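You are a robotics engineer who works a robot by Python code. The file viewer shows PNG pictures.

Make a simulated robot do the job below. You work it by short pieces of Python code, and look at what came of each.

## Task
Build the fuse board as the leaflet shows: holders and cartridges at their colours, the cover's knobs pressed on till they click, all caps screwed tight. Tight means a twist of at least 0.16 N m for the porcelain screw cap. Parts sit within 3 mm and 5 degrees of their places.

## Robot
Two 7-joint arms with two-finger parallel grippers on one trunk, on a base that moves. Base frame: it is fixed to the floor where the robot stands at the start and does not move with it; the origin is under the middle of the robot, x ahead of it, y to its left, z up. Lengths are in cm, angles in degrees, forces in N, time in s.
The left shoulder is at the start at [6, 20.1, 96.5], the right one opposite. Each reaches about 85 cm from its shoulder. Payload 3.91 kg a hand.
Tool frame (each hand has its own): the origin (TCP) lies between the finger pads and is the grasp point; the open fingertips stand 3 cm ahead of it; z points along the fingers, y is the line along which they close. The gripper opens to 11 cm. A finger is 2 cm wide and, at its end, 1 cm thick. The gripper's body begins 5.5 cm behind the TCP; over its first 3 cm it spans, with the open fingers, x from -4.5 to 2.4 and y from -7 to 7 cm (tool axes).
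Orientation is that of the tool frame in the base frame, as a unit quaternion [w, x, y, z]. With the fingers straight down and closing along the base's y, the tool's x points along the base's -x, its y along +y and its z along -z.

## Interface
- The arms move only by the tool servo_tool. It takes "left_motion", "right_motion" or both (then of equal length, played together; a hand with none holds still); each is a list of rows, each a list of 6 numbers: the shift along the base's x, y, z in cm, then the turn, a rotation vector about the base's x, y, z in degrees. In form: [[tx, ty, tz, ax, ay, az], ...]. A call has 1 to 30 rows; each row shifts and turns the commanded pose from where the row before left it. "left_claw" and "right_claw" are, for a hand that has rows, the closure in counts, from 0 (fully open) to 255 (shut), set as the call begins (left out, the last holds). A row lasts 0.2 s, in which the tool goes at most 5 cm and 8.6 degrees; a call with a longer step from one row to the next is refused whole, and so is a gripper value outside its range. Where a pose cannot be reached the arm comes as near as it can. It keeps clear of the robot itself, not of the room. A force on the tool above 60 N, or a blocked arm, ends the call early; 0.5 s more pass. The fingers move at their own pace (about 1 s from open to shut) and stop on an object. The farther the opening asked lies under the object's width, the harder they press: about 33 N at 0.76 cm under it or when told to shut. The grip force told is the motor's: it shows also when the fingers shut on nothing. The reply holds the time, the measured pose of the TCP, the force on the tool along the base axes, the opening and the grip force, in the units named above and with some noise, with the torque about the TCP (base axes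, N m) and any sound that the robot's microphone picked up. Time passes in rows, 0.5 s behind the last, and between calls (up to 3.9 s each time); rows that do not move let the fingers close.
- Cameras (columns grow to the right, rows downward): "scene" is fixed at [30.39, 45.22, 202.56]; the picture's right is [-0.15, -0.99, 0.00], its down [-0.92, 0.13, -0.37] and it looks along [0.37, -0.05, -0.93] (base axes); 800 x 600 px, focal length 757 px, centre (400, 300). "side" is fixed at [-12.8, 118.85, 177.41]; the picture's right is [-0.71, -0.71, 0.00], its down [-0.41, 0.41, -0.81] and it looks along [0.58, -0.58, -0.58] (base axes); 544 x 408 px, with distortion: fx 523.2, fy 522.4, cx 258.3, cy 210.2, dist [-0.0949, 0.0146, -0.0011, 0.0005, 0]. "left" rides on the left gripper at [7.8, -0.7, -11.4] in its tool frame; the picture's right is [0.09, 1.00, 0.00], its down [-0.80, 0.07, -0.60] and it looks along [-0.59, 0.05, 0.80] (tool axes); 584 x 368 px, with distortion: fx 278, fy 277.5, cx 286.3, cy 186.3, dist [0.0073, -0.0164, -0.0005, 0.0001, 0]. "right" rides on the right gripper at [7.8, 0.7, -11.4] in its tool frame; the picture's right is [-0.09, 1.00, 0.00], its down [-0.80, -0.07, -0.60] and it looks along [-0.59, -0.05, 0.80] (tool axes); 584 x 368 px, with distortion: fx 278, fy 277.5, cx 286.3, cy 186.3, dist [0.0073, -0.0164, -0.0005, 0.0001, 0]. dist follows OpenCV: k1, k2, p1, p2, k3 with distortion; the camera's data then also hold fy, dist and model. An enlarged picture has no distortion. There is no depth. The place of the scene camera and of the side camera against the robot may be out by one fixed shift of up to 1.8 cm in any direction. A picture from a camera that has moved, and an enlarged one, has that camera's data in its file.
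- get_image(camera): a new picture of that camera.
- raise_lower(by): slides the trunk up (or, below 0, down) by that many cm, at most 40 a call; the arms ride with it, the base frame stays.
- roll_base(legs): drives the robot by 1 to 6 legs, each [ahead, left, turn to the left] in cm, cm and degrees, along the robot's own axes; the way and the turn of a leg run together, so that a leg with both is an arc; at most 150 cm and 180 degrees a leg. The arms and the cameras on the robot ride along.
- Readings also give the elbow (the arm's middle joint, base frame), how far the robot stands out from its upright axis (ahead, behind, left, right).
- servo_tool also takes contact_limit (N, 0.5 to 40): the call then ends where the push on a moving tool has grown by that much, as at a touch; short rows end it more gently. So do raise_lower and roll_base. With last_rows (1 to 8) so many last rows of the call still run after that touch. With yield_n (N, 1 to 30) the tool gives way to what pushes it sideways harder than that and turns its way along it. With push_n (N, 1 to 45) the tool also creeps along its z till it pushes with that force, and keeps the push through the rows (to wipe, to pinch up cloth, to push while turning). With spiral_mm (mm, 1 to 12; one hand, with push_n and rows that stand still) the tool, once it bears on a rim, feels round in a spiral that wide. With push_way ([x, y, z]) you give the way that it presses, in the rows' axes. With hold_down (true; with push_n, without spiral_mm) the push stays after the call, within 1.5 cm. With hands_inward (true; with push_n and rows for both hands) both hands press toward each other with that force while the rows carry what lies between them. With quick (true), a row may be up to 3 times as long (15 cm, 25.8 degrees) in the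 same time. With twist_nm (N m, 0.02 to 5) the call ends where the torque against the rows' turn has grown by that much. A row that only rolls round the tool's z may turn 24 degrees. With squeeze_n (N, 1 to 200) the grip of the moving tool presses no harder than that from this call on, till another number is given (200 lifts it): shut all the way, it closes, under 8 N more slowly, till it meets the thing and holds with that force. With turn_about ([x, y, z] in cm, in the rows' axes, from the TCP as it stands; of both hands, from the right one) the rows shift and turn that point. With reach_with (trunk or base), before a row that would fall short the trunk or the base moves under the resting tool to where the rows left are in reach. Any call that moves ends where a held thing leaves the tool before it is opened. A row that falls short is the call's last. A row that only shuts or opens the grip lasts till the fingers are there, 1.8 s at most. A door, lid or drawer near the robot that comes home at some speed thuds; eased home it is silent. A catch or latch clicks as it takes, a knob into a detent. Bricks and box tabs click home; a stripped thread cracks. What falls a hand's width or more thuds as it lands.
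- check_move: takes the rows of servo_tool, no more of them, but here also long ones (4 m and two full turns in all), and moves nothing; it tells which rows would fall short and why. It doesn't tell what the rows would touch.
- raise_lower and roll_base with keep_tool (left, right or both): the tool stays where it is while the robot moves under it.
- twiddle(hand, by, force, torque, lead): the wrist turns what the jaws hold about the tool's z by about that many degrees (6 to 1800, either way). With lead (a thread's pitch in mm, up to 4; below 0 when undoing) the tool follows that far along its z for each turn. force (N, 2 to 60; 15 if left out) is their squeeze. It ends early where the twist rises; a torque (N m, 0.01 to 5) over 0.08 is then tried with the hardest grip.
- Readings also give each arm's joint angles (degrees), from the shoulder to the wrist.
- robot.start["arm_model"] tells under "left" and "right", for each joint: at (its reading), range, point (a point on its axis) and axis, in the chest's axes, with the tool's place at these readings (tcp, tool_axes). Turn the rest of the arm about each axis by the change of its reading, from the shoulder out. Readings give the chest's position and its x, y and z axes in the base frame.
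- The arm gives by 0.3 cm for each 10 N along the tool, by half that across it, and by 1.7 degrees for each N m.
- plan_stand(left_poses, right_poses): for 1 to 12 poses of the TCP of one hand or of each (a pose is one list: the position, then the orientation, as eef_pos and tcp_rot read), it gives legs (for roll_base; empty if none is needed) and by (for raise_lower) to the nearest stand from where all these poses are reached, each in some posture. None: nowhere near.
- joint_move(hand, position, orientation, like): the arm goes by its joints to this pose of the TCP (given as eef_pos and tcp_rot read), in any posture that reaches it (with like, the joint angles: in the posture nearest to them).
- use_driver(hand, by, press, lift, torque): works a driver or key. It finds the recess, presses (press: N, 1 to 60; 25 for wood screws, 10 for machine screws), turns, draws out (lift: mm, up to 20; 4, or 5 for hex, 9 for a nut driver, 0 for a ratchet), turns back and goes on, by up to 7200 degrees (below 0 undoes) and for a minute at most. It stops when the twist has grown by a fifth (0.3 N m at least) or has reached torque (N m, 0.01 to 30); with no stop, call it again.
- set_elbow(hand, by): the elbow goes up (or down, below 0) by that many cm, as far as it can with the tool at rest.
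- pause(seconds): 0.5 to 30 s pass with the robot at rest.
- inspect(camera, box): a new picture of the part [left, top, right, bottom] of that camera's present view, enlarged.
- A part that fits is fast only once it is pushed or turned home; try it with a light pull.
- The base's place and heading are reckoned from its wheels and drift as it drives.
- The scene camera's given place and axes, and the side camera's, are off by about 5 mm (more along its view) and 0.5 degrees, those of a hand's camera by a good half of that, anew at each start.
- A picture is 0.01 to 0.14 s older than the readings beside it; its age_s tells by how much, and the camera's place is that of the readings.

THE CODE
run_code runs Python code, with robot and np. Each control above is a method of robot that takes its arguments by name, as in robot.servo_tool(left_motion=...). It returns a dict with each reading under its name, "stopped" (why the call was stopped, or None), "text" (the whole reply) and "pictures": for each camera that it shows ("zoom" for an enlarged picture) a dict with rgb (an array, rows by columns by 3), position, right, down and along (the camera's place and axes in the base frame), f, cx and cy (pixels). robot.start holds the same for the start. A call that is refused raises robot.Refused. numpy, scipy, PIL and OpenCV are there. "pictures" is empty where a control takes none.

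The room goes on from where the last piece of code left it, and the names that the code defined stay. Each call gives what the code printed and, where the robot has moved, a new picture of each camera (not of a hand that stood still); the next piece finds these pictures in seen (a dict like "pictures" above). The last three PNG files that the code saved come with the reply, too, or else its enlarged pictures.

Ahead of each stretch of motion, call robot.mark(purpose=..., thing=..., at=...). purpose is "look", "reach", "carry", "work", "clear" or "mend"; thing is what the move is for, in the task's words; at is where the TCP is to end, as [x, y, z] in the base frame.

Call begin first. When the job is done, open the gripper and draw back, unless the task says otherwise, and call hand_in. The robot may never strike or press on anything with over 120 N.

Request:
begin()

```text
The code runs in /workdir/runs/start0.
t: 0.0
left_eef_pos: [24.29, 37.24, 121.76]
left_tcp_rot: [-0.001, -0.001, 1.0, 0.0]
left_wrist_force: [0.2, -0.1, 1.0]
left_torque: [0.01, -0.03, -0.01]
left_grip_width: 10.98
left_grasp_force: 0.1
left_joint angles: [59.5, -19.9, 31.0, 73.6, -8.0, 113.5, -33.0]
left_elbow: [0.17, 21.81, 129.91]
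right_eef_pos: [43.41, -29.64, 108.88]
right_tcp_rot: [-0.001, 0.0, 1.0, 0.0]
right_wrist_force: [-0.7, -0.1, 0.7]
right_torque: [0.07, -0.01, 0.0]
right_grip_width: 11.01
right_grasp_force: 0.1
right_joint angles: [-13.0, 10.7, -11.5, 77.6, -17.9, 92.4, 1.0]
right_elbow: [12.05, -30.32, 128.04]
trunk travel left (down, up): [-40.9, 18.1]
robot x, y, heading: [-0.22, 0.02, 0.1]
stands out: [47.9, 28.7, 44.3, 36.7]
chest position: [0.09, -0.03, 96.49]
chest axes: [[1.0, 0.0, -0.001], [0.0, 1.0, 0.0], [0.001, 0.0, 1.0]]
at 0 s; pictures: scene, right, left, side
```

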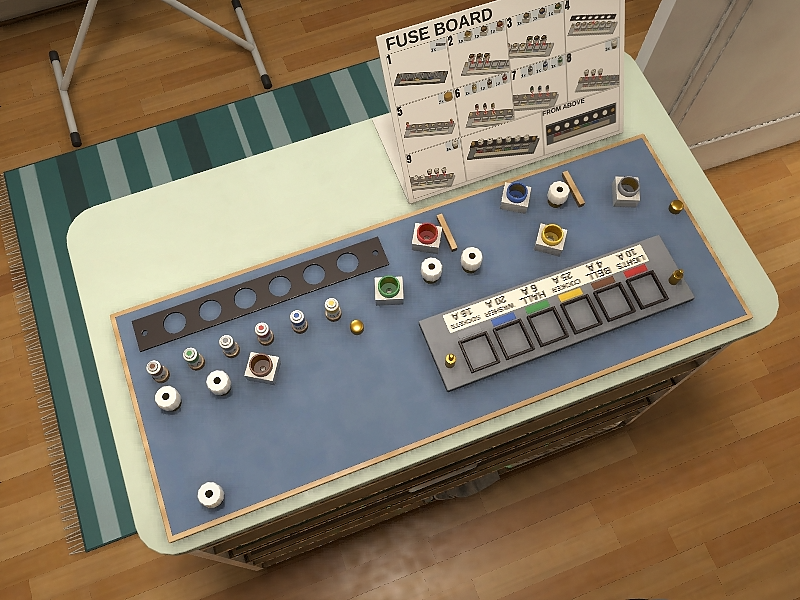

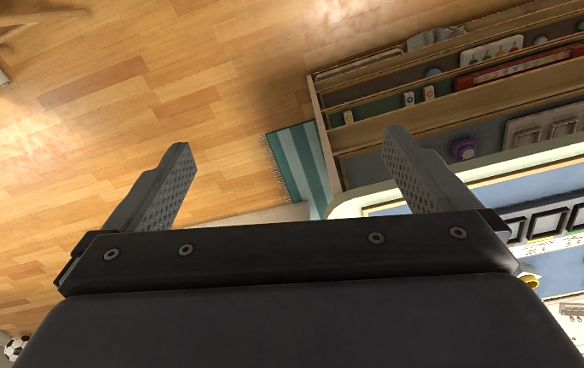

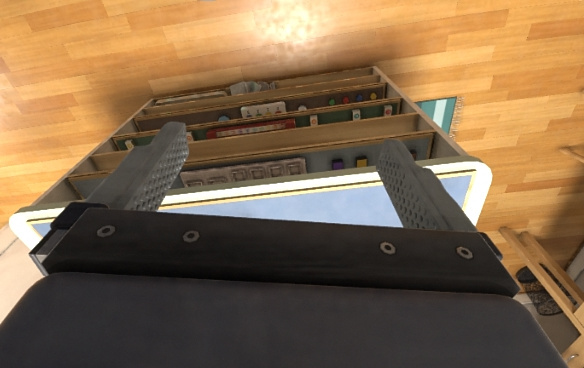

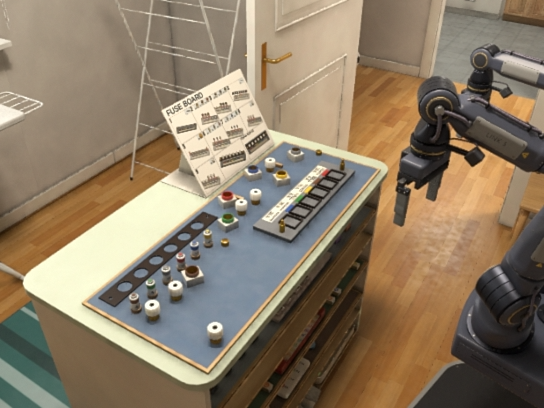

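```python
from PIL import Image
import cv2
def save(p,name): Image.fromarray(p['rgb'] if isinstance(p,dict) else p).save(name)
r=robot.inspect(camera='scene',box=[370,0,640,205]); z=r['pictures']['zoom']; print(z['rgb'].shape, r['text']); save(z,'a.png')
r=robot.inspect(camera='scene',box=[380,10,510,110]); save(r['pictures']['zoom'],'b.png')
r=robot.inspect(camera='scene',box=[500,0,630,100]); save(r['pictures']['zoom'],'c.png')
print(robot.start.keys())
print(robot.start['arm_model'])
```

```text
(600, 800, 3) 2.93 times; it has an f, cx and cy of its own
dict_keys(['stopped', 'text', 't', 'left_eef_pos', 'left_tcp_rot', 'left_wrist_force', 'left_torque', 'left_grip_width', 'left_grasp_force', 'left_joint angles', 'left_elbow', 'right_eef_pos', 'right_tcp_rot', 'right_wrist_force', 'right_torque', 'right_grip_width', 'right_grasp_force', 'right_joint angles', 'right_elbow', 'trunk travel left (down, up)', 'robot x, y, heading', 'stands out', 'chest position', 'chest axes', 'pictures', 'arm_model'])
{'left': {'at': [59.53, -19.89, 30.98, 73.57, -8.0, 113.48, -33.05], 'range': [[-129.0, 129.0], [-84.0, 118.0], [-147.0, 147.0], [2.0, 152.0], [-164.0, 164.0], [-115.0, 115.0], [-172.0, 172.0]], 'point': [[5.92, 14.63, -15.09], [5.91, 20.14, 0.03], [4.15, 20.62, 10.0], [0.04, 21.73, 33.28], [7.71, 26.73, 37.26], [24.02, 37.34, 45.73], [24.02, 37.34, 38.73]], 'axis': [[-0.0009, 0.3429, 0.9394], [-0.8617, 0.4763, -0.1747], [0.1735, -0.047, -0.9837], [-0.4934, 0.8603, -0.1281], [-0.7685, -0.5001, -0.3992], [-0.5453, 0.8382, -0.0005], [-0.0009, 0.0, 1.0]], 'slides': [False, False, False, False, False, False, False], 'tcp': [24.04, 37.34, 25.23], 'tool_axes': [[-1.0, 0.0001, -0.0009], [0.0001, 1.0, 0.0], [0.0009, 0.0, -1.0]]}, 'right': {'at': [-13.03, 10.7, -11.52, 77.57, -17.94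, 92.43, 1.0], 'range': [[-129.0, 129.0], [-84.0, 118.0], [-147.0, 147.0], [2.0, 152.0], [-164.0, 164.0], [-115.0, 115.0], [-172.0, 172.0]], 'point': [[5.92, -14.62, -15.09], [5.91, -20.14, 0.03], [7.73, -23.15, 9.54], [11.99, -30.2, 31.72], [21.96, -30.02, 32.15], [43.15, -29.65, 33.08], [43.16, -29.65, 26.07]], 'axis': [[0.0009, 0.3429, -0.9394], [-0.2257, 0.9152, 0.3338], [0.1799, -0.2976, 0.9376], [-0.03, 0.951, 0.3076], [0.9989, 0.0174, 0.0434], [-0.0174, 0.9998, -0.0001], [0.001, -0.0001, -1.0]], 'slides': [False, False, False, False, False, False, False], 'tcp': [43.17, -29.65, 12.57], 'tool_axes': [[-1.0, -0.0001, -0.001], [-0.0001, 1.0, -0.0001], [0.001, -0.0001, -1.0]]}}
at 0 s; pictures: a.png, b.png, c.png
```

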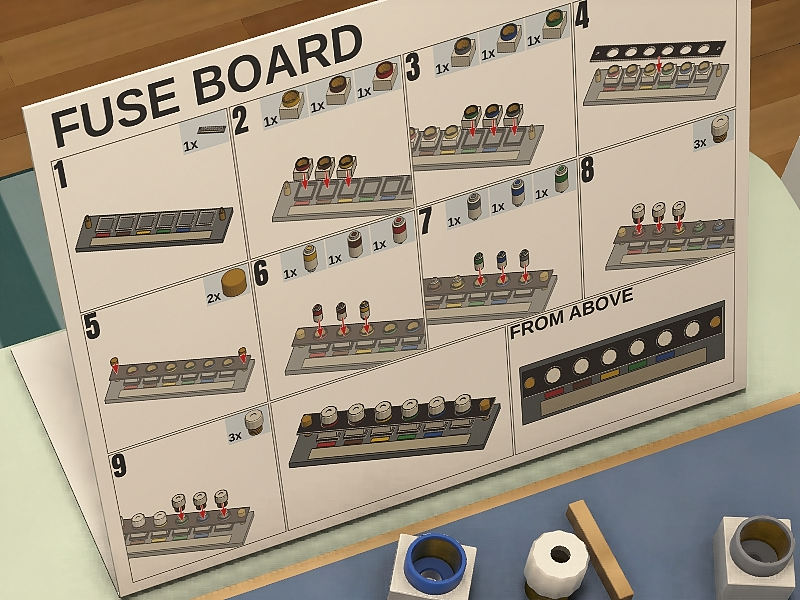

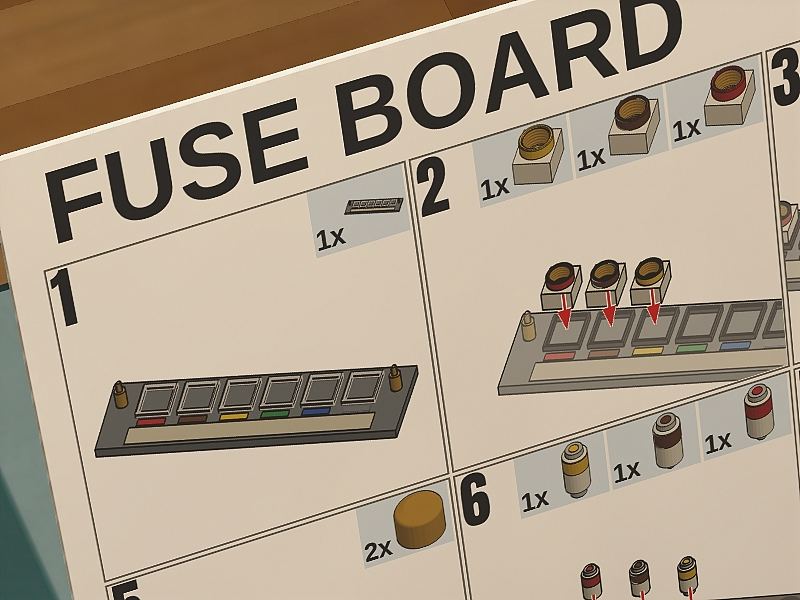

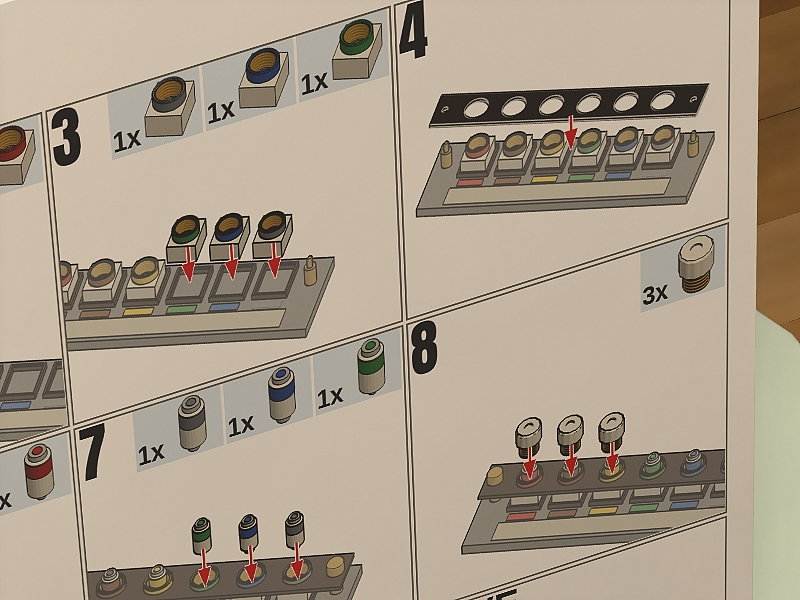

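```python
r=robot.inspect(camera='scene',box=[390,85,520,195]); save(r['pictures']['zoom'],'a.png')
r=robot.inspect(camera='scene',box=[460,80,630,180]); save(r['pictures']['zoom'],'b.png')
r=robot.inspect(camera='scene',box=[410,210,710,400]); save(r['pictures']['zoom'],'c.png')
```

```text
at 0 s; pictures: a.png, b.png, c.png
```

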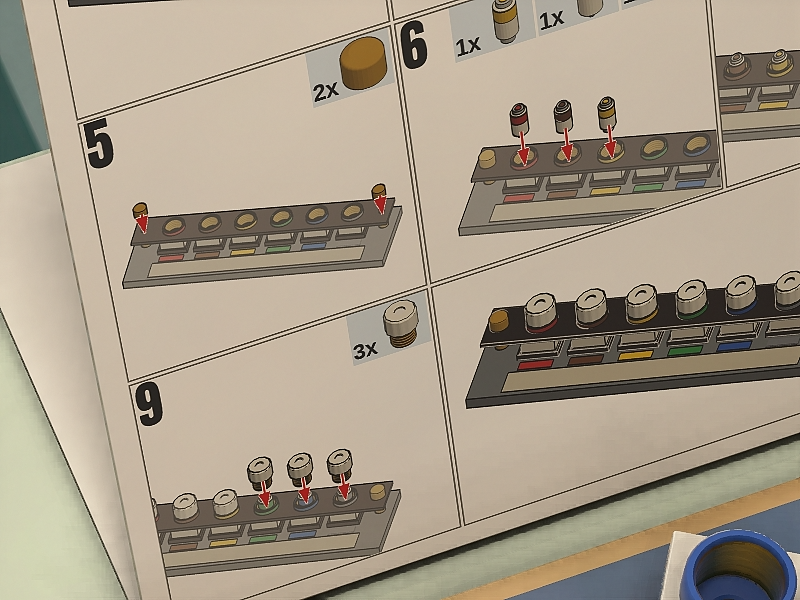

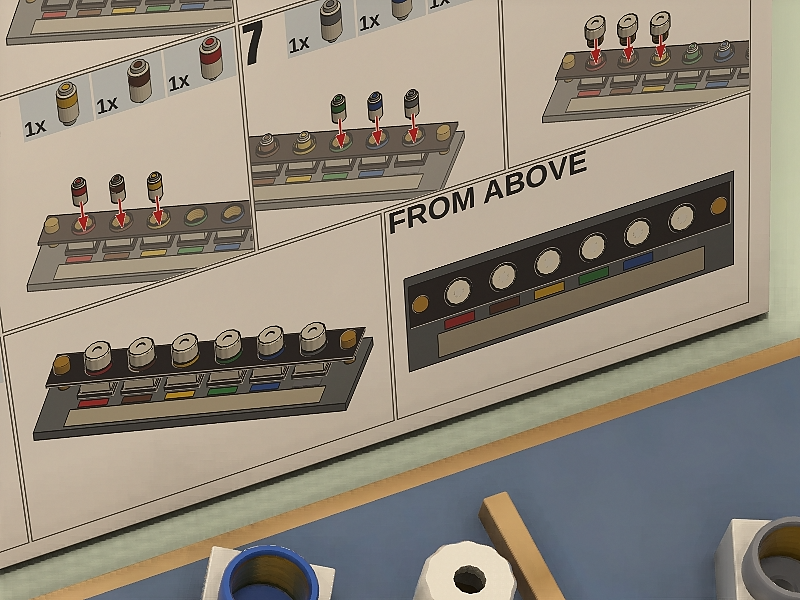

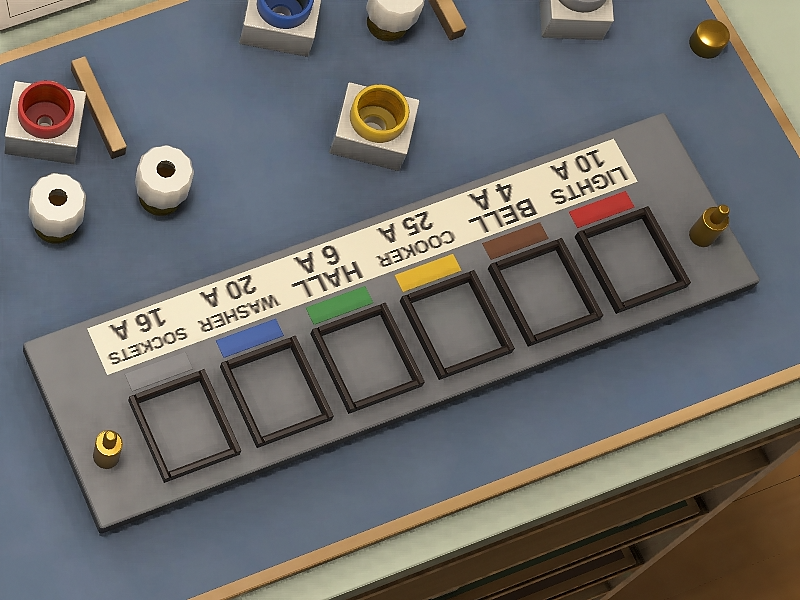

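```python
r=robot.inspect(camera='scene',box=[120,270,300,420]); save(r['pictures']['zoom'],'a.png')
r=robot.inspect(camera='scene',box=[280,200,490,350]); save(r['pictures']['zoom'],'b.png')
r=robot.inspect(camera='scene',box=[490,150,700,310]); save(r['pictures']['zoom'],'c.png')
```

```text
at 0 s; pictures: a.png, b.png, c.png
```

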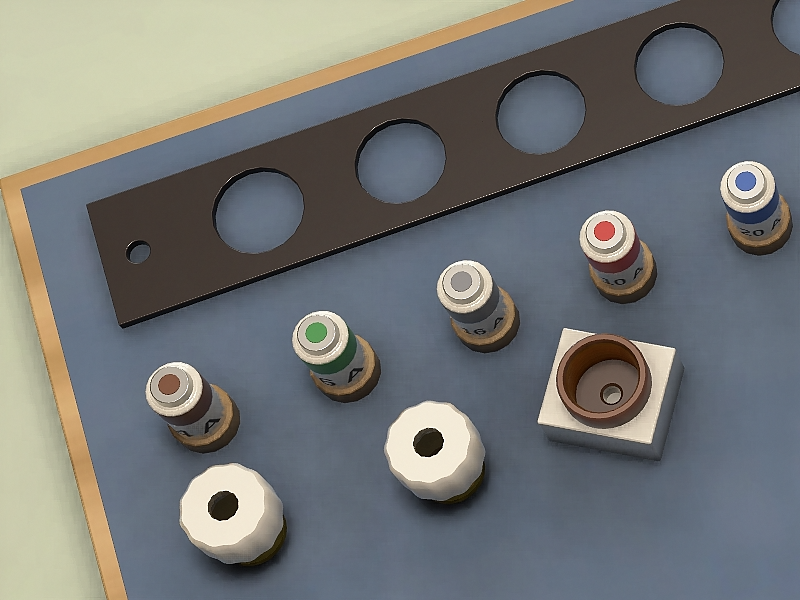

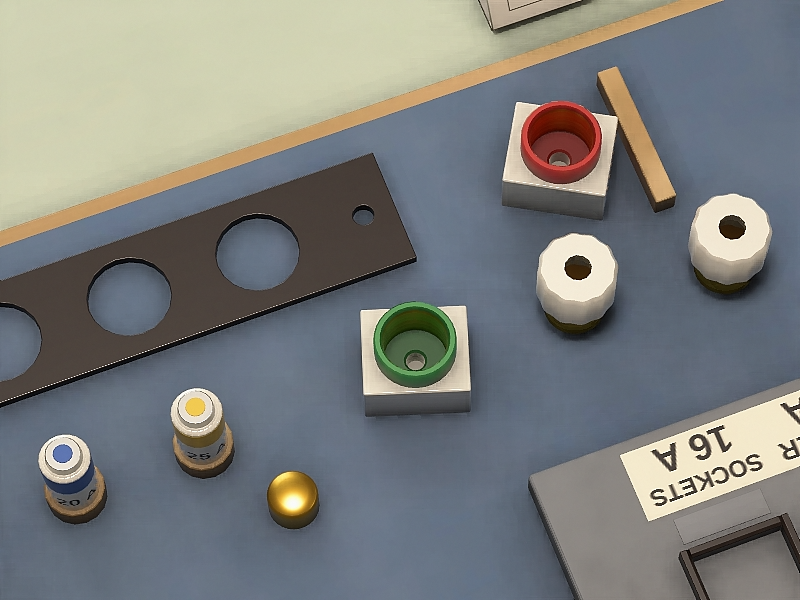

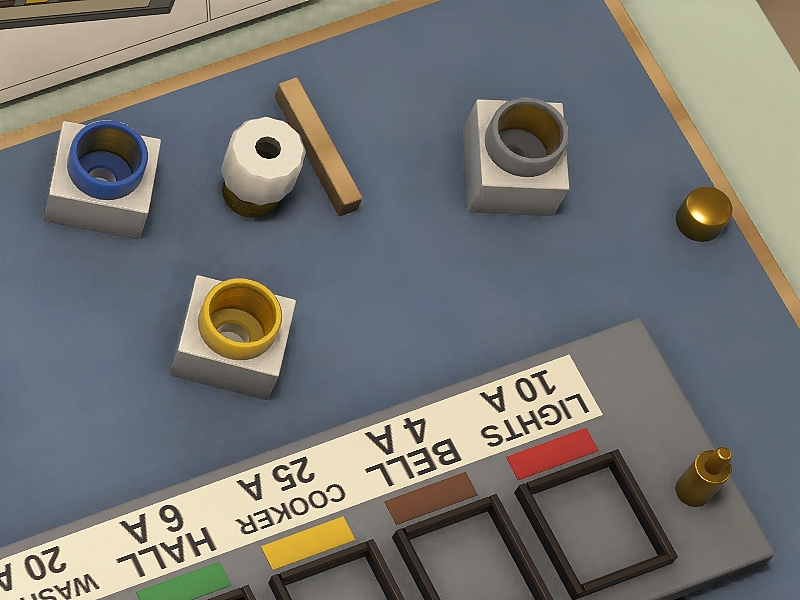

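```python
r=robot.inspect(camera='side',box=[90,240,240,350]); save(r['pictures']['zoom'],'a.png')
r=robot.inspect(camera='side',box=[190,160,320,260]); save(r['pictures']['zoom'],'b.png')
r=robot.inspect(camera='side',box=[250,130,370,220]); save(r['pictures']['zoom'],'c.png')
```

```text
at 0 s; pictures: a.png, b.png, c.png
```

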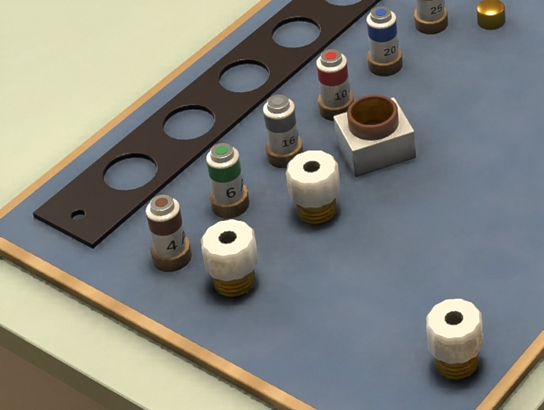

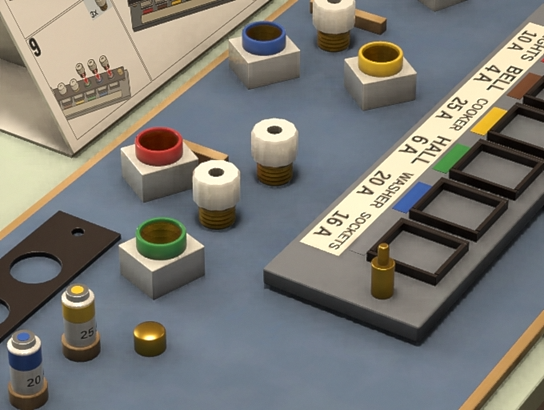

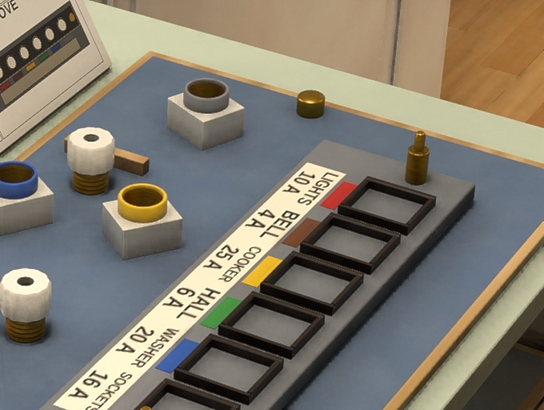

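```python
from scipy.spatial.transform import Rotation as Rot
from scipy.optimize import least_squares
def cam(p): return {k:(np.array(v) if k in('position','right','down','along','dist') else v) for k,v in p.items()}
def ray(p,u,v):
    fx=p['f']; fy=p.get('fy',fx) or fx
    if p.get('dist') is not None and np.any(np.array(p['dist'])!=0):
        K=np.array([[fx,0,p['cx']],[0,fy,p['cy']],[0,0,1.]])
        x,y=cv2.undistortPoints(np.array([[[u,v]]],float),K,np.array(p['dist'],float))[0,0]
    else: x,y=(u-p['cx'])/fx,(v-p['cy'])/fy
    d=x*np.array(p['right'])+y*np.array(p['down'])+np.array(p['along'])
    return np.array(p['position'],float),d/np.linalg.norm(d)
def proj(p,X):
    X=np.atleast_2d(np.array(X,float))-np.array(p['position'])
    c=X@np.array([p['right'],p['down'],p['along']]).T
    x=c[:,0]/c[:,2]; y=c[:,1]/c[:,2]
    fx=p['f']; fy=p.get('fy',fx) or fx
    if p.get('dist') is not None:
        k1,k2,p1,p2,k3=p['dist']; r2=x*x+y*y; s=1+k1*r2+k2*r2*r2+k3*r2**3
        x,y=x*s+2*p1*x*y+p2*(r2+2*x*x), y*s+p1*(r2+2*y*y)+2*p2*x*y
    return np.stack([fx*x+p['cx'],fy*y+p['cy']],1)
def onz(p,u,v,z):
    o,d=ray(p,u,v); return o+d*(z-o[2])/d[2]
def tri(*obs):
    A=np.zeros((3,3));b=np.zeros(3);rs=[]
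    for p,u,v in obs:
        o,d=ray(p,u,v);M=np.eye(3)-np.outer(d,d);A+=M;b+=M@o;rs.append((o,M))
    X=np.linalg.solve(A,b); return X,[round(float(np.linalg.norm(M@(X-o))),2) for o,M in rs]
np.set_printoptions(precision=3,suppress=True,linewidth=160)
def zoom(c,box): return robot.inspect(camera=c,box=[int(b) for b in box])['pictures']['zoom']
for k,p in robot.start['pictures'].items(): print(k,{a:b for a,b in p.items() if a!='rgb'})
Z={}
Z['s1']=zoom('scene',[120,270,300,420]); Z['s2']=zoom('scene',[280,200,490,350]); Z['s3']=zoom('scene',[490,150,700,310]); Z['s4']=zoom('scene',[410,210,710,400])
Z['d1']=zoom('side',[90,240,240,350]); Z['d2']=zoom('side',[190,160,320,260]); Z['d3']=zoom('side',[250,130,370,220])
print({a:b for a,b in Z['d1'].items() if a!='rgb'})
pairs={'cart_brown':(('s1',169,384),('d1',161,202)),'cart_green':(('s1',316,332),('d1',222,149)),'cart_grey':(('s1',461,281),('d1',279,101)),'cart_red':(('s1',604,231),('d1',331,56)),'cart_blue':(('s1',745,181),('d1',380,13)),
'cart_yellow':(('s2',195,407),('d2',78,290)),'capA':(('s1',223,506),('d1',228,237)),'capB':(('s1',428,442),('d1',312,166)),'cov_hole':(('s1',138,251),('d1',78,214)),'cov_c1':(('s1',87,205),('d1',34,213)),'cov_c2':(('s1',120,324),('d1',94,244)),
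'capC':(('s2',578,267),('d2',216,172)),'capD':(('s2',732,227),('d2',274,129)),'cov_hole2':(('s2',363,214),('d2',78,231)),'post1':(('s4',110,436),('d2',384,246)),'post2':(('s3',724,453),('d3',421,132)),
'hgreen':(('s2',415,343),('d2',161,232)),'hred':(('s2',561,140),('d2',158,140)),'hyellow':(('s3',240,313),('d3',142,196)),'hgrey':(('s3',528,129),('d3',206,90)),'capE':(('s3',268,147),('d3',91,138)),
'plate1':(('s4',24,343),('d2',264,270)),'plate2':(('s4',103,528),('d2',420,331)),'plate3':(('s4',758,281),('d3',475,184)),'plate4':(('s4',663,114),('d3',324,140)),'knob1':(('s2',293,494),('d2',149,331)),'knob2':(('s3',708,207),('d3',311,97))}
for k,(a,b) in pairs.items():
    print(k,*tri((Z[a[0]],a[1],a[2]),(Z[b[0]],b[1],b[2])))
```

```text
scene {'position': array([ 30.39,  45.22, 202.56]), 'right': array([-0.145, -0.989,  0.   ]), 'down': array([-0.918,  0.135, -0.372]), 'along': array([ 0.368, -0.054, -0.928]), 'f': 757.4, 'cx': 400.0, 'cy': 300.0, 'age_s': 0.029}
right {'position': array([ 35.47, -29.06, 120.43]), 'right': array([0.087, 0.996, 0.002]), 'down': array([ 0.801, -0.071,  0.594]), 'along': array([ 0.592, -0.05 , -0.804]), 'f': 278.0, 'cx': 286.3, 'cy': 186.3, 'fy': 277.5, 'dist': array([ 0.007, -0.016, -0.001,  0.   ,  0.   ]), 'model': 'radial', 'age_s': 0.023}
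left {'position': array([ 16.53,  36.36, 133.01]), 'right': array([-0.088,  0.996, -0.001]), 'down': array([0.802, 0.071, 0.594]), 'along': array([ 0.591,  0.051, -0.805]), 'f': 278.0, 'cx': 286.3, 'cy': 186.3, 'fy': 277.5, 'dist': array([ 0.007, -0.016, -0.001,  0.   ,  0.   ]), 'model': 'radial', 'age_s': 0.028}
side {'position': array([-12.8 , 118.85, 177.41]), 'right': array([-0.708, -0.706,  0.   ]), 'down': array([-0.41 ,  0.411, -0.814]), 'along': array([ 0.575, -0.577, -0.58 ]), 'f': 523.2, 'cx': 258.3, 'cy': 210.2, 'fy': 522.4, 'dist': array([-0.095,  0.015, -0.001,  0.001,  0.   ]), 'model': 'radial', 'age_s': 0.028}
{'position': array([-12.8 , 118.85, 177.41]), 'right': array([-0.708, -0.706,  0.   ]), 'down': array([-0.41 ,  0.411, -0.814]), 'along': array([ 0.575, -0.577, -0.58 ]), 'f': 1859.7, 'cx': 609.0, 'cy': -101.9, 'age_s': 0.028}
cart_brown [69.25  77.851 91.168] [0.01, 0.01]
cart_green [70.487 72.168 91.261] [0.01, 0.01]
cart_grey [71.755 66.519 91.2  ] [0.04, 0.04]
cart_red [73.076 60.91  91.096] [0.0, 0.0]
cart_blue [74.403 55.286 91.044] [0.03, 0.03]
cart_yellow [75.607 49.603 91.113] [0.01, 0.01]
capA [64.391 76.19  90.285] [0.02, 0.02]
capB [65.781 68.348 90.291] [0.02, 0.02]
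cov_hole [76.683 80.298 86.554] [0.02, 0.02]
cov_c1 [79.007 82.329 86.457] [0.04, 0.04]
cov_c2 [73.63  81.055 86.489] [0.08, 0.08]
capC [80.066 32.761 90.157] [0.06, 0.06]
capD [80.955 25.945 90.253] [0.1, 0.1]
cov_hole2 [85.581 41.381 86.519] [0.03, 0.03]
post1 [64.053 32.377 91.728] [0.03, 0.03]
post2 [72.782 -6.437 91.814] [0.08, 0.08]
hgreen [77.78  40.154 89.796] [0.11, 0.11]
hred [86.423 32.523 89.778] [0.15, 0.15]
hyellow [83.249 11.938 89.804] [0.08, 0.08]
hgrey [90.602 -3.184 89.6  ] [0.08, 0.08]
capE [91.164  8.93  90.082] [0.1, 0.1]
plate1 [71.915 36.034 87.454] [0.01, 0.01]
plate2 [59.872 33.207 87.253] [0.0, 0.0]
plate3 [69.336 -9.033 87.78 ] [0.09, 0.09]
plate4 [81.366 -6.411 87.635] [0.13, 0.13]
knob1 [72.637 46.108 87.322] [0.06, 0.06]
knob2 [ 86.621 -11.251  87.375] [0.12, 0.12]
at 0 s; pictures: 018_zoom.png, 019_zoom.png, 020_zoom.png
```

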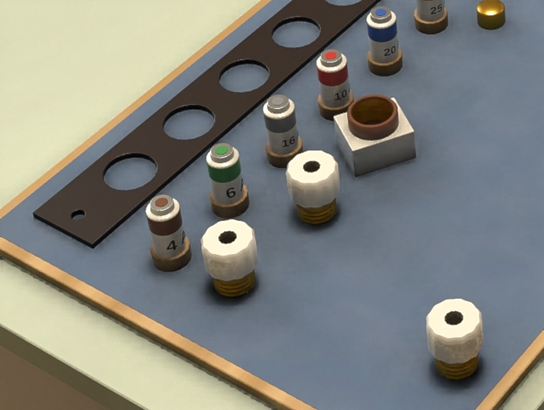

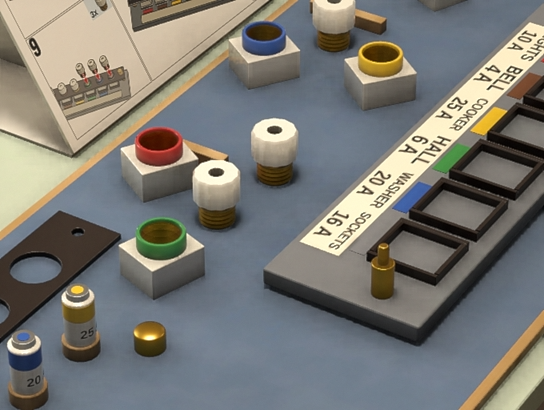

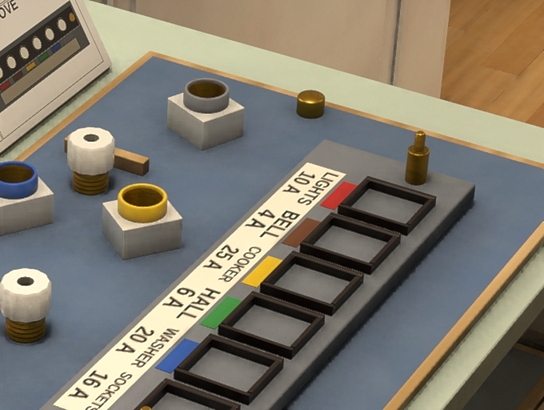

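```python
S0=robot.start['pictures']['scene']; D0=robot.start['pictures']['side']
th=np.radians(12.7); U=np.array([np.cos(th),np.sin(th),0]); V=np.array([-np.sin(th),np.cos(th),0])
def uv(X): return np.array([X@U,X@V,X[2]])
for n,(a,b) in dict(front1=(175,553),front2=(760,333),front3=(470,443),mat1=(171,542),mat2=(751,318),mat3=(644,134),mat4=(111,315),leaf1=(410,203),leaf2=(624,132),capF=(210,493)).items():
    X=onz(S0,a,b,90.2 if n=='capF' else 86); print(n,X,uv(X))
print('leaflet top',*tri((S0,376,36),(D0,161,108)), uv(tri((S0,376,36),(D0,161,108))[0]))
print('leaflet bot',*tri((S0,410,203),(D0,208,196)))
p=zoom('side',[330,200,544,408]); save(p,'a.png'); pa=p
p=zoom('side',[340,20,544,260]); save(p,'b.png')
p=zoom('scene',[400,380,800,600]); save(p,'c.png'); pc=p
```

```text
front1 [41.917 76.782 86.   ] [57.772 65.689 86.   ]
front2 [ 62.327 -18.737  86.   ] [ 56.683 -31.981  86.   ]
front3 [51.514 31.223 86.   ] [57.118 19.134 86.   ]
mat1 [43.547 77.309 86.   ] [59.477 65.844 86.   ]
mat2 [ 65.054 -18.109  86.   ] [ 59.482 -31.968  86.   ]
mat3 [102.281 -10.128  86.   ] [ 97.552 -32.366  86.   ]
mat4 [80.834 85.863 86.   ] [97.733 65.992 86.   ]
leaf1 [94.376 34.076 86.   ] [99.558 12.494 86.   ]
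leaf2 [103.226  -6.641  86.   ] [ 99.241 -29.173  86.   ]
capF [49.076 70.328 90.2  ] [63.337 57.818 90.2  ]
leaflet top [108.916  37.512 112.328] [0.27, 0.27] [114.498  12.649 112.328]
leaflet bot [94.121 34.055 86.303] [0.09, 0.09]
at 0 s; pictures: a.png, b.png, c.png
```

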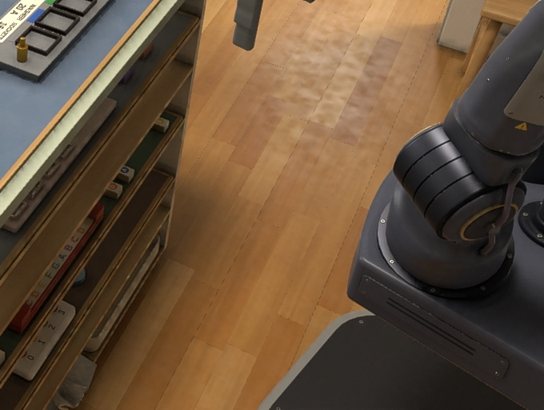

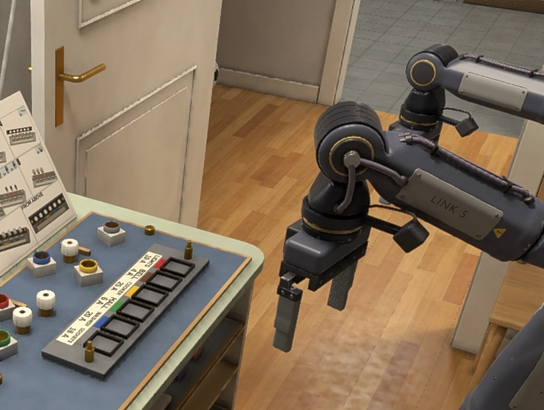

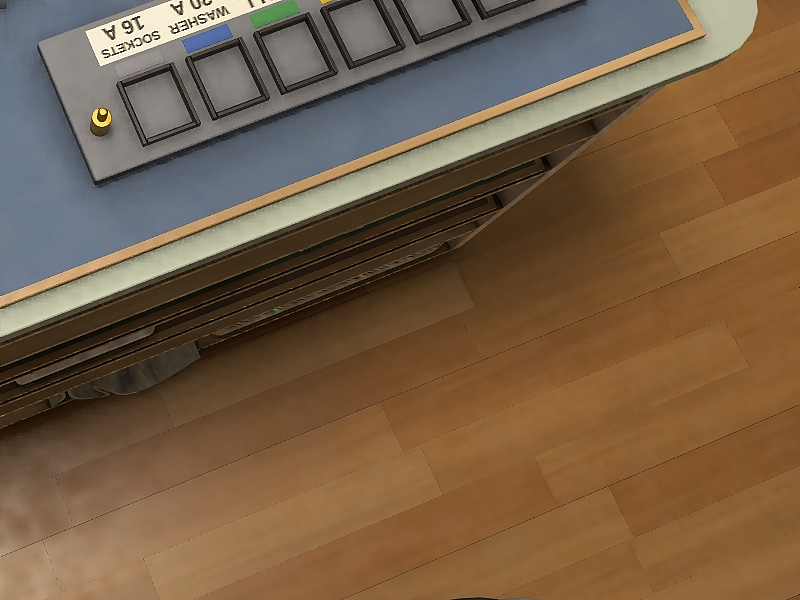

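```python
X=onz(pc,455,248,0); print('cab foot',X,uv(X))
for z in (20,25,30,35,40):
    print(z,'scene',onz(pc,480,597,z),'side',onz(pa,340,316,z),onz(pa,260,408,z),onz(pa,365,311,z))
for z in (70,75,80): print(z,'chest',onz(pa,350,300,z),onz(pa,352,270,z),onz(pa,390,170,z))
def qdown(yaw):
    R=Rot.from_euler('z',yaw,degrees=True)*Rot.from_quat([0,1,0,0]); x,y,z,w=R.as_quat(); return [w,x,y,z]
L=[[69.25,77.85,90],[81.1,60.8,89],[71.6,-1,95],[86.4,32.5,89],[64.4,76.2,89],[73,60.9,100]]
Rr=[[91.2,8.9,89],[90.6,-3.2,89],[86.6,-11.25,88.5],[72.8,-6.4,93],[65.3,27,93],[91.2,8.9,100]]
r=robot.plan_stand(left_poses=[l+qdown(12.7) for l in L],right_poses=[l+qdown(12.7) for l in Rr]); print(r)
```

```text
cab foot [ 65.983 -22.156   0.   ] [ 59.498 -36.12    0.   ]
20 scene [23.563 -8.168 20.   ] side [ 23.635 -17.058  20.   ] [23.915 11.121 20.   ] [ 20.775 -21.576  20.   ]
25 scene [23.75  -6.706 25.   ] side [ 22.478 -12.741  25.   ] [22.749 14.543 25.   ] [ 19.708 -17.116  25.   ]
30 scene [23.937 -5.244 30.   ] side [21.321 -8.424 30.   ] [21.583 17.965 30.   ] [ 18.642 -12.655  30.   ]
35 scene [24.124 -3.781 35.   ] side [20.163 -4.107 35.   ] [20.416 21.387 35.   ] [17.575 -8.195 35.   ]
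40 scene [24.311 -2.319 40.   ] side [19.006  0.21  40.   ] [19.25  24.809 40.   ] [16.509 -3.734 40.   ]
70 chest [12.397 22.772 70.   ] [14.697 17.844 70.   ] [20.102 -4.512 70.   ]
75 chest [11.224 27.244 75.   ] [13.417 22.546 75.   ] [18.57   1.231 75.   ]
80 chest [10.051 31.717 80.   ] [12.137 27.247 80.   ] [17.039  6.973 80.   ]
{'stopped': None, 'text': 'legs: None\nby: None', 'legs': None, 'by': None, 'pictures': {}}
at 0 s; pictures: scene, side
```

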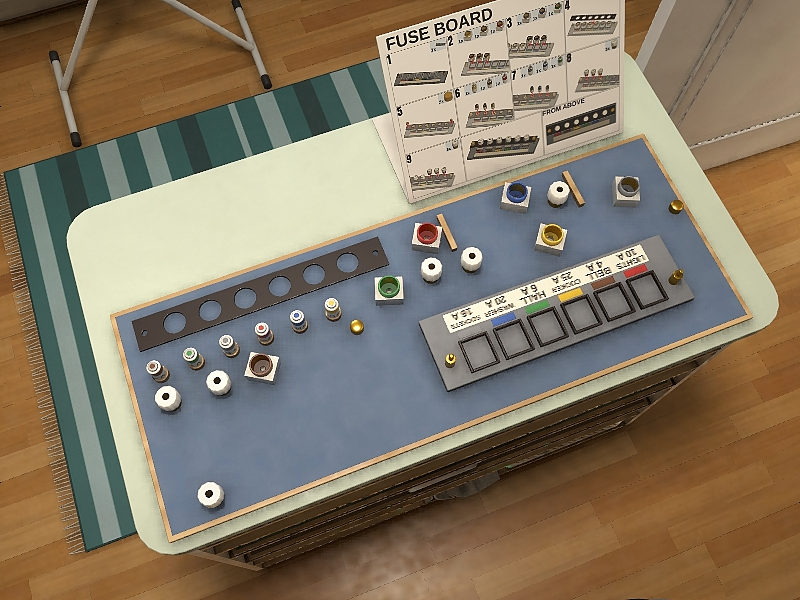

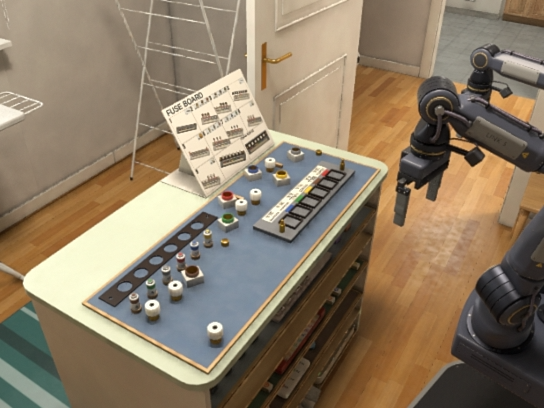

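```python
AM=robot.start['arm_model']
def fk_chest(hand,q,full=False):
    m=AM[hand]; R=np.eye(3); t=np.zeros(3); pts=[];axs=[]
    for i in range(7):
        a=np.array(m['axis'][i]);p=np.array(m['point'][i])
        pts.append(R@p+t); axs.append(R@a)
        Ri=Rot.from_rotvec(a/np.linalg.norm(a)*np.radians(q[i]-m['at'][i])).as_matrix()
        t=R@(p-Ri@p)+t; R=R@Ri
    P=R@np.array(m['tcp'])+t; Rt=R@np.array(m['tool_axes']).T
    return (P,Rt,np.array(pts),np.array(axs)) if full else (P,Rt)
def Rdown(yaw): return (Rot.from_euler('z',yaw,degrees=True)*Rot.from_quat([0,1,0,0])).as_matrix()
def ik(hand,P,R,q0=None,margin=4):
    m=AM[hand]; rg=np.array(m['range']); lo=rg[:,0]+margin; hi=rg[:,1]-margin
    q0=np.clip(np.array(m['at'] if q0 is None else q0,float),lo+.1,hi-.1)
    def f(q):
        p,r=fk_chest(hand,q); return np.r_[p-P,Rot.from_matrix(r@R.T).as_rotvec()*30,(q-q0)*0.001]
    s=least_squares(f,q0,bounds=(lo,hi),max_nfev=60)
    return s.x,np.linalg.norm(s.fun[:6])
jobs={'left':{'cartbrown':(84.7,60.7,91,0),'capA':(79.6,60.2,91,0),'capF':(63.3,57.8,91,0),'cover':(92.5,41.5,89.3,-90),'coverup':(92.5,41.5,98,-90),'hred':(91.4,12.7,90,-30),'slotred':(69.6,-16.8,92,-90),'slotred_up':(69.6,-16.8,103,-60),'slotgrey':(69.6,11.7,92,-90),'slotgrey_up':(69.6,11.7,103,-45),'post1':(69.6,17.5,95,0)},
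'right':{'hred':(91.4,12.7,90,-30),'hblue':(92.5,-3,90,-30),'hgrey':(87.7,-23,90,-20),'capE':(90.9,-11.4,91,0),'capC':(85.3,14.3,91,0),'knob2':(82,-30,89.5,0),'slotred':(69.6,-16.8,92,-90),'slotgrey':(69.6,11.7,92,-90),'slotred_up':(69.6,-16.8,103,-90)}}
for u0,v0,dz in [(30,7,8),(30,7,16)]:
    print('stand',u0,v0,dz)
    for h in jobs:
        for n,(u,v,z,yaw) in jobs[h].items():
            q,e=ik(h,np.array([u-u0,v-v0,z-96.5-dz]),Rdown(yaw)); print(' ',h,n,q.round(0),round(e,2), 'elbow',(fk_chest(h,q,True)[2][3]+[u0,v0,96.5+dz]).round(0))
for l,rr in [(L[:2],Rr[:2]),(L[:3],Rr[:1]),([L[0],L[2]],None)]:
    kw=dict(left_poses=[a+qdown(12.7) for a in l])
    if rr: kw['right_poses']=[a+qdown(12.7) for a in rr]
    print(robot.plan_stand(**kw)['text'])
```

```text
stand 30 7 8
  left cartbrown [ 37.  51.  17.  47. -32.  76. -22.] 0.0 elbow [ 57.  49. 119.]
  left capA [ 43.  42.  19.  64. -32.  69. -20.] 0.0 elbow [ 52.  50. 123.]
  left capF [ 62.  20.  22. 100. -29.  51. -25.] 0.0 elbow [ 41.  47. 131.]
  left cover [ 23.  58.  27.  51. -44.  76. -86.] 0.0 elbow [ 62.  44. 118.]
  left coverup [ 19.  53.  27.  45. -42.  86. -88.] 0.0 elbow [ 61.  42. 121.]
  left hred [ -7.  64.  20.  55. -39.  73.   2.] 0.0 elbow [ 66.  29. 120.]
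  left slotred [104. -80. 127.  61.  42.  74. -59.] 0.0 elbow [ 44.  -1. 121.]
  left slotred_up [101. -80. 106.  52.  55.  94. -31.] 0.0 elbow [ 43.  -1. 121.]
  left slotgrey [  3.  42.  40. 109. -50.  61. -24.] 0.0 elbow [ 59.  37. 128.]
  left slotgrey_up [ -3.  30.  39. 100. -35.  74.  11.] 0.0 elbow [ 53.  36. 132.]
  left post1 [  2.  30.  29. 111. -38.  58.  50.] 0.0 elbow [ 53.  38. 132.]
  right hred [-29.  75. -11.  38.  -8.  76.  58.] 0.0 elbow [ 65.  -1. 118.]
  right hblue [-17.  63. -14.  54.  -8.  68.  44.] 0.0 elbow [ 64. -10. 122.]
  right hgrey [  0.  47. -14.  71. -11.  60.  16.] 0.0 elbow [ 61. -21. 126.]
  right capE [ -9.  54.  -9.  63. -14.  65.  10.] 0.0 elbow [ 63. -16. 125.]
  right capC [-33.  66.  -7.  58. -12.  67.  35.] 0.0 elbow [ 62.  -2. 123.]
  right knob2 [ 10.  39. -11.  81. -15.  55. -10.] 0.0 elbow [ 57. -26. 128.]
  right slotred [-33.  27. -42. 115.  -4.  42.  87.] 0.0 elbow [ 49. -16. 136.]
  right slotgrey [-62.  51. -35.  98.  14.  50. 116.] 0.0 elbow [ 48.   1. 133.]
  right slotred_up [-23.  11. -21. 107. -18.  65. 101.] 0.0 elbow [ 42. -22. 137.]
stand 30 7 16
  left cartbrown [ 39.  57.  15.  49. -32.  67. -21.] 0.0 elbow [ 58.  50. 124.]
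  left capA [ 44.  49.  16.  65. -33.  59. -19.] 0.0 elbow [ 54.  51. 127.]
  left capF [ 59.  30.  17. 102. -35.  40. -21.] 0.0 elbow [ 44.  51. 135.]
  left cover [ 24.  65.  25.  52. -46.  68. -85.] 0.0 elbow [ 64.  44. 122.]
  left coverup [ 22.  58.  27.  51. -44.  76. -86.] 0.0 elbow [ 62.  44. 126.]
  left hred [ -6.  71.  16.  56. -39.  64.   3.] 0.0 elbow [ 68.  28. 124.]
  left slotred [110. -80. 143.  66.  30.  59. -54.] 0.9 elbow [ 47.  -0. 129.]
  left slotred_up [102. -80. 120.  60.  46.  79. -30.] 0.0 elbow [ 43.  -1. 129.]
  left slotgrey [  3.  53.  34. 111. -63.  53. -16.] 0.0 elbow [ 63.  36. 131.]
  left slotgrey_up [ -2.  37.  34. 107. -42.  62.  16.] 0.0 elbow [ 56.  36. 138.]
  left post1 [ -1.  39.  20. 115. -47.  45.  56.] 0.0 elbow [ 57.  36. 137.]
  right hred [-27.  82. -11.  39.  -8.  68.  58.] 0.0 elbow [ 66.  -1. 122.]
  right hblue [-15.  70. -14.  56.  -8.  59.  44.] 0.0 elbow [ 66.  -9. 126.]
  right hgrey [  3.  55. -14.  72. -11.  51.  16.] 0.0 elbow [ 64. -21. 130.]
  right capE [ -6.  61.  -9.  64. -15.  56.  10.] 0.0 elbow [ 65. -16. 129.]
  right capC [-31.  73.  -8.  59. -12.  59.  35.] 0.0 elbow [ 64.  -1. 128.]
  right knob2 [ 14.  48. -10.  82. -16.  45.  -9.] 0.0 elbow [ 60. -27. 132.]
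  right slotred [-28.  42. -44. 117.  15.  28.  70.] 0.0 elbow [ 56. -12. 140.]
  right slotgrey [-60.  62. -35. 100.  23.  40. 108.] 0.0 elbow [ 51.   6. 137.]
  right slotred_up [-30.  21. -35. 114. -11.  48.  94.] 0.0 elbow [ 46. -18. 144.]
legs: [[22.5, 30.0, 0.0], [0.0, 0.0, 15.0]]
by: 10.0
legs: None
by: None
legs: [[22.5, 22.5, 0.0], [0.0, 0.0, -30.0]]
by: 10.0
at 0 s; pictures: scene, side
```

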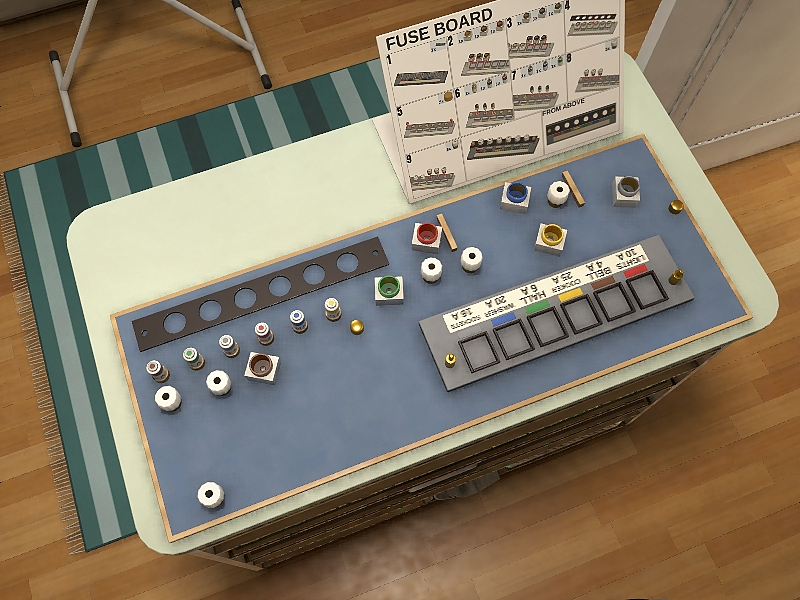

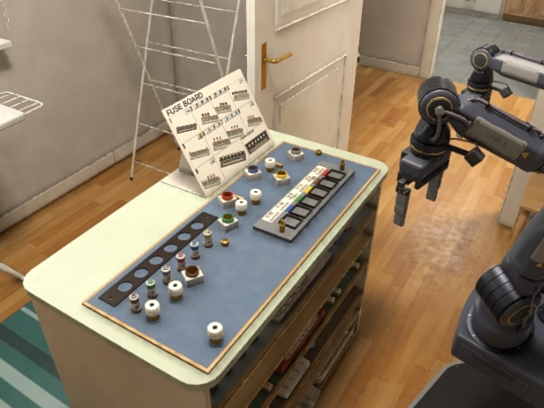

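```python
for u0,v0,dz in [(30,4,8),(30,7,8)]:
    print(u0,v0,dz)
    for yaw in (-90,-45):
        q=None
        for (u,v,z) in [(84.7,60.7,91),(80,45,98),(75,30,98),(69.6,11.7,92),(69.6,0,92),(69.6,-11.2,92),(69.6,-16.8,92),(69.6,-16.8,102)]:
            q,e=ik('left',np.array([u-u0,v-v0,z-96.5-dz]),Rdown(yaw),q); print(' ',yaw,u,v,z,q.round(0),round(e,2),(fk_chest('left',q,True)[2][3]+[u0,v0,96.5+dz]).round(0))
R0=robot.start['pictures']['right']; L0=robot.start['pictures']['left']
p=zoom('right',[320,160,584,330]); save(p,'a.png'); pr=p
p=zoom('left',[380,130,520,230]); save(p,'b.png'); pl=p
print(proj(pr,[[65.054,-18.109,86.2],[69.336,-9.033,87.6]]), proj(pl,[[43.547,77.309,86.2]]))
```

```text
30 4 8
  -90 84.7 60.7 91 [  42.   55.   26.   38.  -39.   81. -114.] 0.0 [ 57.  48. 116.]
  -90 80 45 98 [ 37.  32.  29.  77. -36.  73. -92.] 0.0 [ 50.  44. 128.]
  -90 75 30 98 [ 26.  25.  32. 100. -36.  66. -69.] 0.0 [ 49.  40. 131.]
  -90 69.6 11.7 92 [ -0.  36.  30. 111. -44.  56. -32.] 0.0 [ 56.  33. 130.]
  -90 69.6 0 92 [-16.  48.  29.  99. -44.  60. -21.] 0.0 [ 60.  25. 128.]
  -90 69.6 -11.2 92 [-29.  61.  29.  81. -43.  67. -16.] 0.0 [ 62.  16. 125.]
  -90 69.6 -16.8 92 [-35.  68.  29.  69. -42.  71. -16.] 0.0 [ 61.  12. 123.]
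  -90 69.6 -16.8 102 [-38.  62.  32.  61. -38.  84. -19.] 0.0 [ 59.  12. 126.]
  -45 84.7 60.7 91 [ 40.  54.  21.  39. -35.  80. -70.] 0.0 [ 57.  48. 117.]
  -45 80 45 98 [ 34.  31.  24.  77. -33.  72. -48.] 0.0 [ 50.  43. 128.]
  -45 75 30 98 [ 22.  24.  27. 100. -34.  65. -25.] 0.0 [ 48.  40. 132.]
  -45 69.6 11.7 92 [ -3.  35.  25. 111. -41.  54.  11.] 0.0 [ 55.  33. 131.]
  -45 69.6 0 92 [-19.  47.  26.  99. -41.  58.  22.] 0.0 [ 59.  25. 129.]
  -45 69.6 -11.2 92 [-31.  60.  26.  81. -40.  65.  27.] 0.0 [ 61.  16. 126.]
  -45 69.6 -16.8 92 [-37.  67.  26.  69. -39.  70.  27.] 0.0 [ 61.  11. 123.]
  -45 69.6 -16.8 102 [-39.  61.  29.  61. -35.  83.  24.] 0.0 [ 59.  12. 126.]
30 7 8
  -90 84.7 60.7 91 [  42.   52.   28.   47.  -41.   78. -109.] 0.0 [ 56.  51. 118.]
  -90 80 45 98 [ 36.  32.  31.  81. -38.  72. -87.] 0.0 [ 50.  47. 128.]
  -90 75 30 98 [ 23.  26.  34. 100. -38.  66. -63.] 0.0 [ 50.  43. 131.]
  -90 69.6 11.7 92 [ -3.  40.  31. 109. -45.  57. -28.] 0.0 [ 57.  35. 129.]
  -90 69.6 0 92 [-19.  52.  31.  95. -45.  62. -18.] 0.0 [ 61.  26. 127.]
  -90 69.6 -11.2 92 [-32.  65.  31.  75. -44.  69. -15.] 0.0 [ 62.  17. 124.]
  -90 69.6 -16.8 92 [-38.  72.  31.  61. -43.  74. -16.] 0.0 [ 61.  12. 121.]
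  -90 69.6 -16.8 102 [-41.  67.  33.  53. -40.  87. -19.] 0.0 [ 59.  13. 124.]
  -45 84.7 60.7 91 [ 40.  51.  23.  47. -36.  77. -65.] 0.0 [ 56.  50. 119.]
  -45 80 45 98 [ 32.  31.  26.  81. -35.  71. -44.] 0.0 [ 51.  46. 129.]
  -45 75 30 98 [ 19.  25.  29. 100. -35.  65. -20.] 0.0 [ 49.  42. 132.]
  -45 69.6 11.7 92 [ -7.  38.  27. 109. -42.  55.  15.] 0.0 [ 57.  34. 130.]
  -45 69.6 0 92 [-22.  51.  27.  95. -41.  60.  25.] 0.0 [ 60.  25. 128.]
  -45 69.6 -11.2 92 [-34.  64.  27.  75. -40.  68.  28.] 0.0 [ 61.  16. 124.]
  -45 69.6 -16.8 92 [-40.  71.  27.  61. -39.  73.  27.] 0.0 [ 61.  12. 122.]
  -45 69.6 -16.8 102 [-43.  66.  29.  53. -36.  86.  24.] 0.0 [ 59.  12. 125.]
[[108.55   90.965]
 [227.536 137.393]] [[394.408 149.711]]
at 0 s; pictures: a.png, b.png
```

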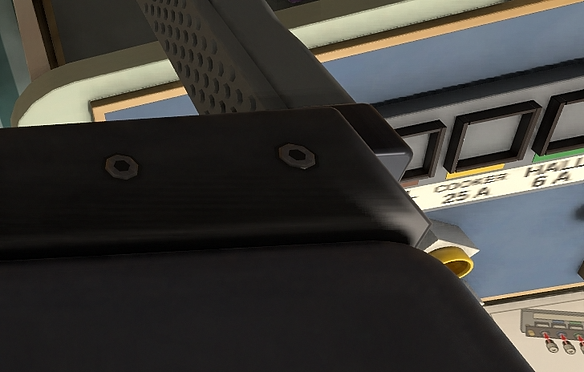

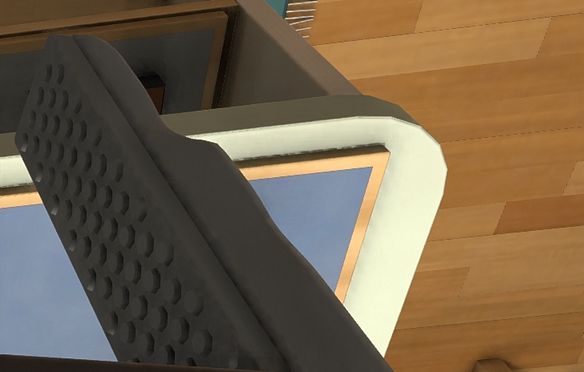

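```python
def mosaic(c,box,S=6):
    P0=robot.get_image(camera=c)['pictures'][c]; H,W=P0['rgb'].shape[:2]
    w,h=int(W/S),int(H/S); tiles=[]
    xs=list(range(box[0],box[2]-8,w-10)); ys=list(range(box[1],box[3]-8,h-10))
    for y in ys:
        for x in xs:
            x=min(x,W-w); y=min(y,H-h); tiles.append(zoom(c,[x,y,x+w,y+h]))
    f=P0['f']*S
    ext=np.array([[(0-t['cx'])/t['f'],(0-t['cy'])/t['f'],(W-t['cx'])/t['f'],(H-t['cy'])/t['f']] for t in tiles])
    x0,y0=ext[:,0].min(),ext[:,1].min(); x1,y1=ext[:,2].max(),ext[:,3].max()
    M=dict(position=tiles[0]['position'],right=tiles[0]['right'],down=tiles[0]['down'],along=tiles[0]['along'],f=f,cx=-x0*f,cy=-y0*f)
    out=np.zeros((int((y1-y0)*f),int((x1-x0)*f),3),np.uint8)
    for t in tiles:
        s=f/t['f']; A=np.array([[s,0,M['cx']-s*t['cx']],[0,s,M['cy']-s*t['cy']]])
        im=cv2.warpAffine(t['rgb'],A,out.shape[1::-1],flags=cv2.INTER_LINEAR)
        m0=np.zeros((H,W),np.uint8); m0[2:-2,2:-2]=255
        m=cv2.warpAffine(m0,A,out.shape[1::-1],flags=cv2.INTER_NEAREST)>0
        out[m]=im[m]
    M['rgb']=out; return M
MS=mosaic('scene',[105,125,760,545]); MD=mosaic('side',[75,135,395,380])
print(MS['rgb'].shape,MD['rgb'].shape)
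def ortho(p,z,u0,u1,v0,v1,s=40,Ua=None,Va=None):
    # top view at height z: image right = -v, image up = +u
    Ua=U if Ua is None else Ua; Va=V if Va is None else Va
    vv,uu=np.meshgrid(v1-np.arange(int((v1-v0)*s))/s,u1-np.arange(int((u1-u0)*s))/s)
    X=uu.reshape(-1,1)*Ua+vv.reshape(-1,1)*Va+[0,0,z]; px=proj(p,X).astype(np.float32).reshape(*uu.shape,2)
    return cv2.remap(p['rgb'],px[...,0],px[...,1],cv2.INTER_LINEAR)
save(ortho(MS,88.1,64,80,-26,21,30),'a.png'); save(ortho(MD,88.1,64,80,-26,21,30),'b.png')
save(cv2.resize(MS['rgb'],None,fx=.3,fy=.3,interpolation=cv2.INTER_AREA),'c.png')
```

```text
(2760, 4171, 3) (1679, 2043, 3)
at 0 s; pictures: a.png, b.png, c.png
```

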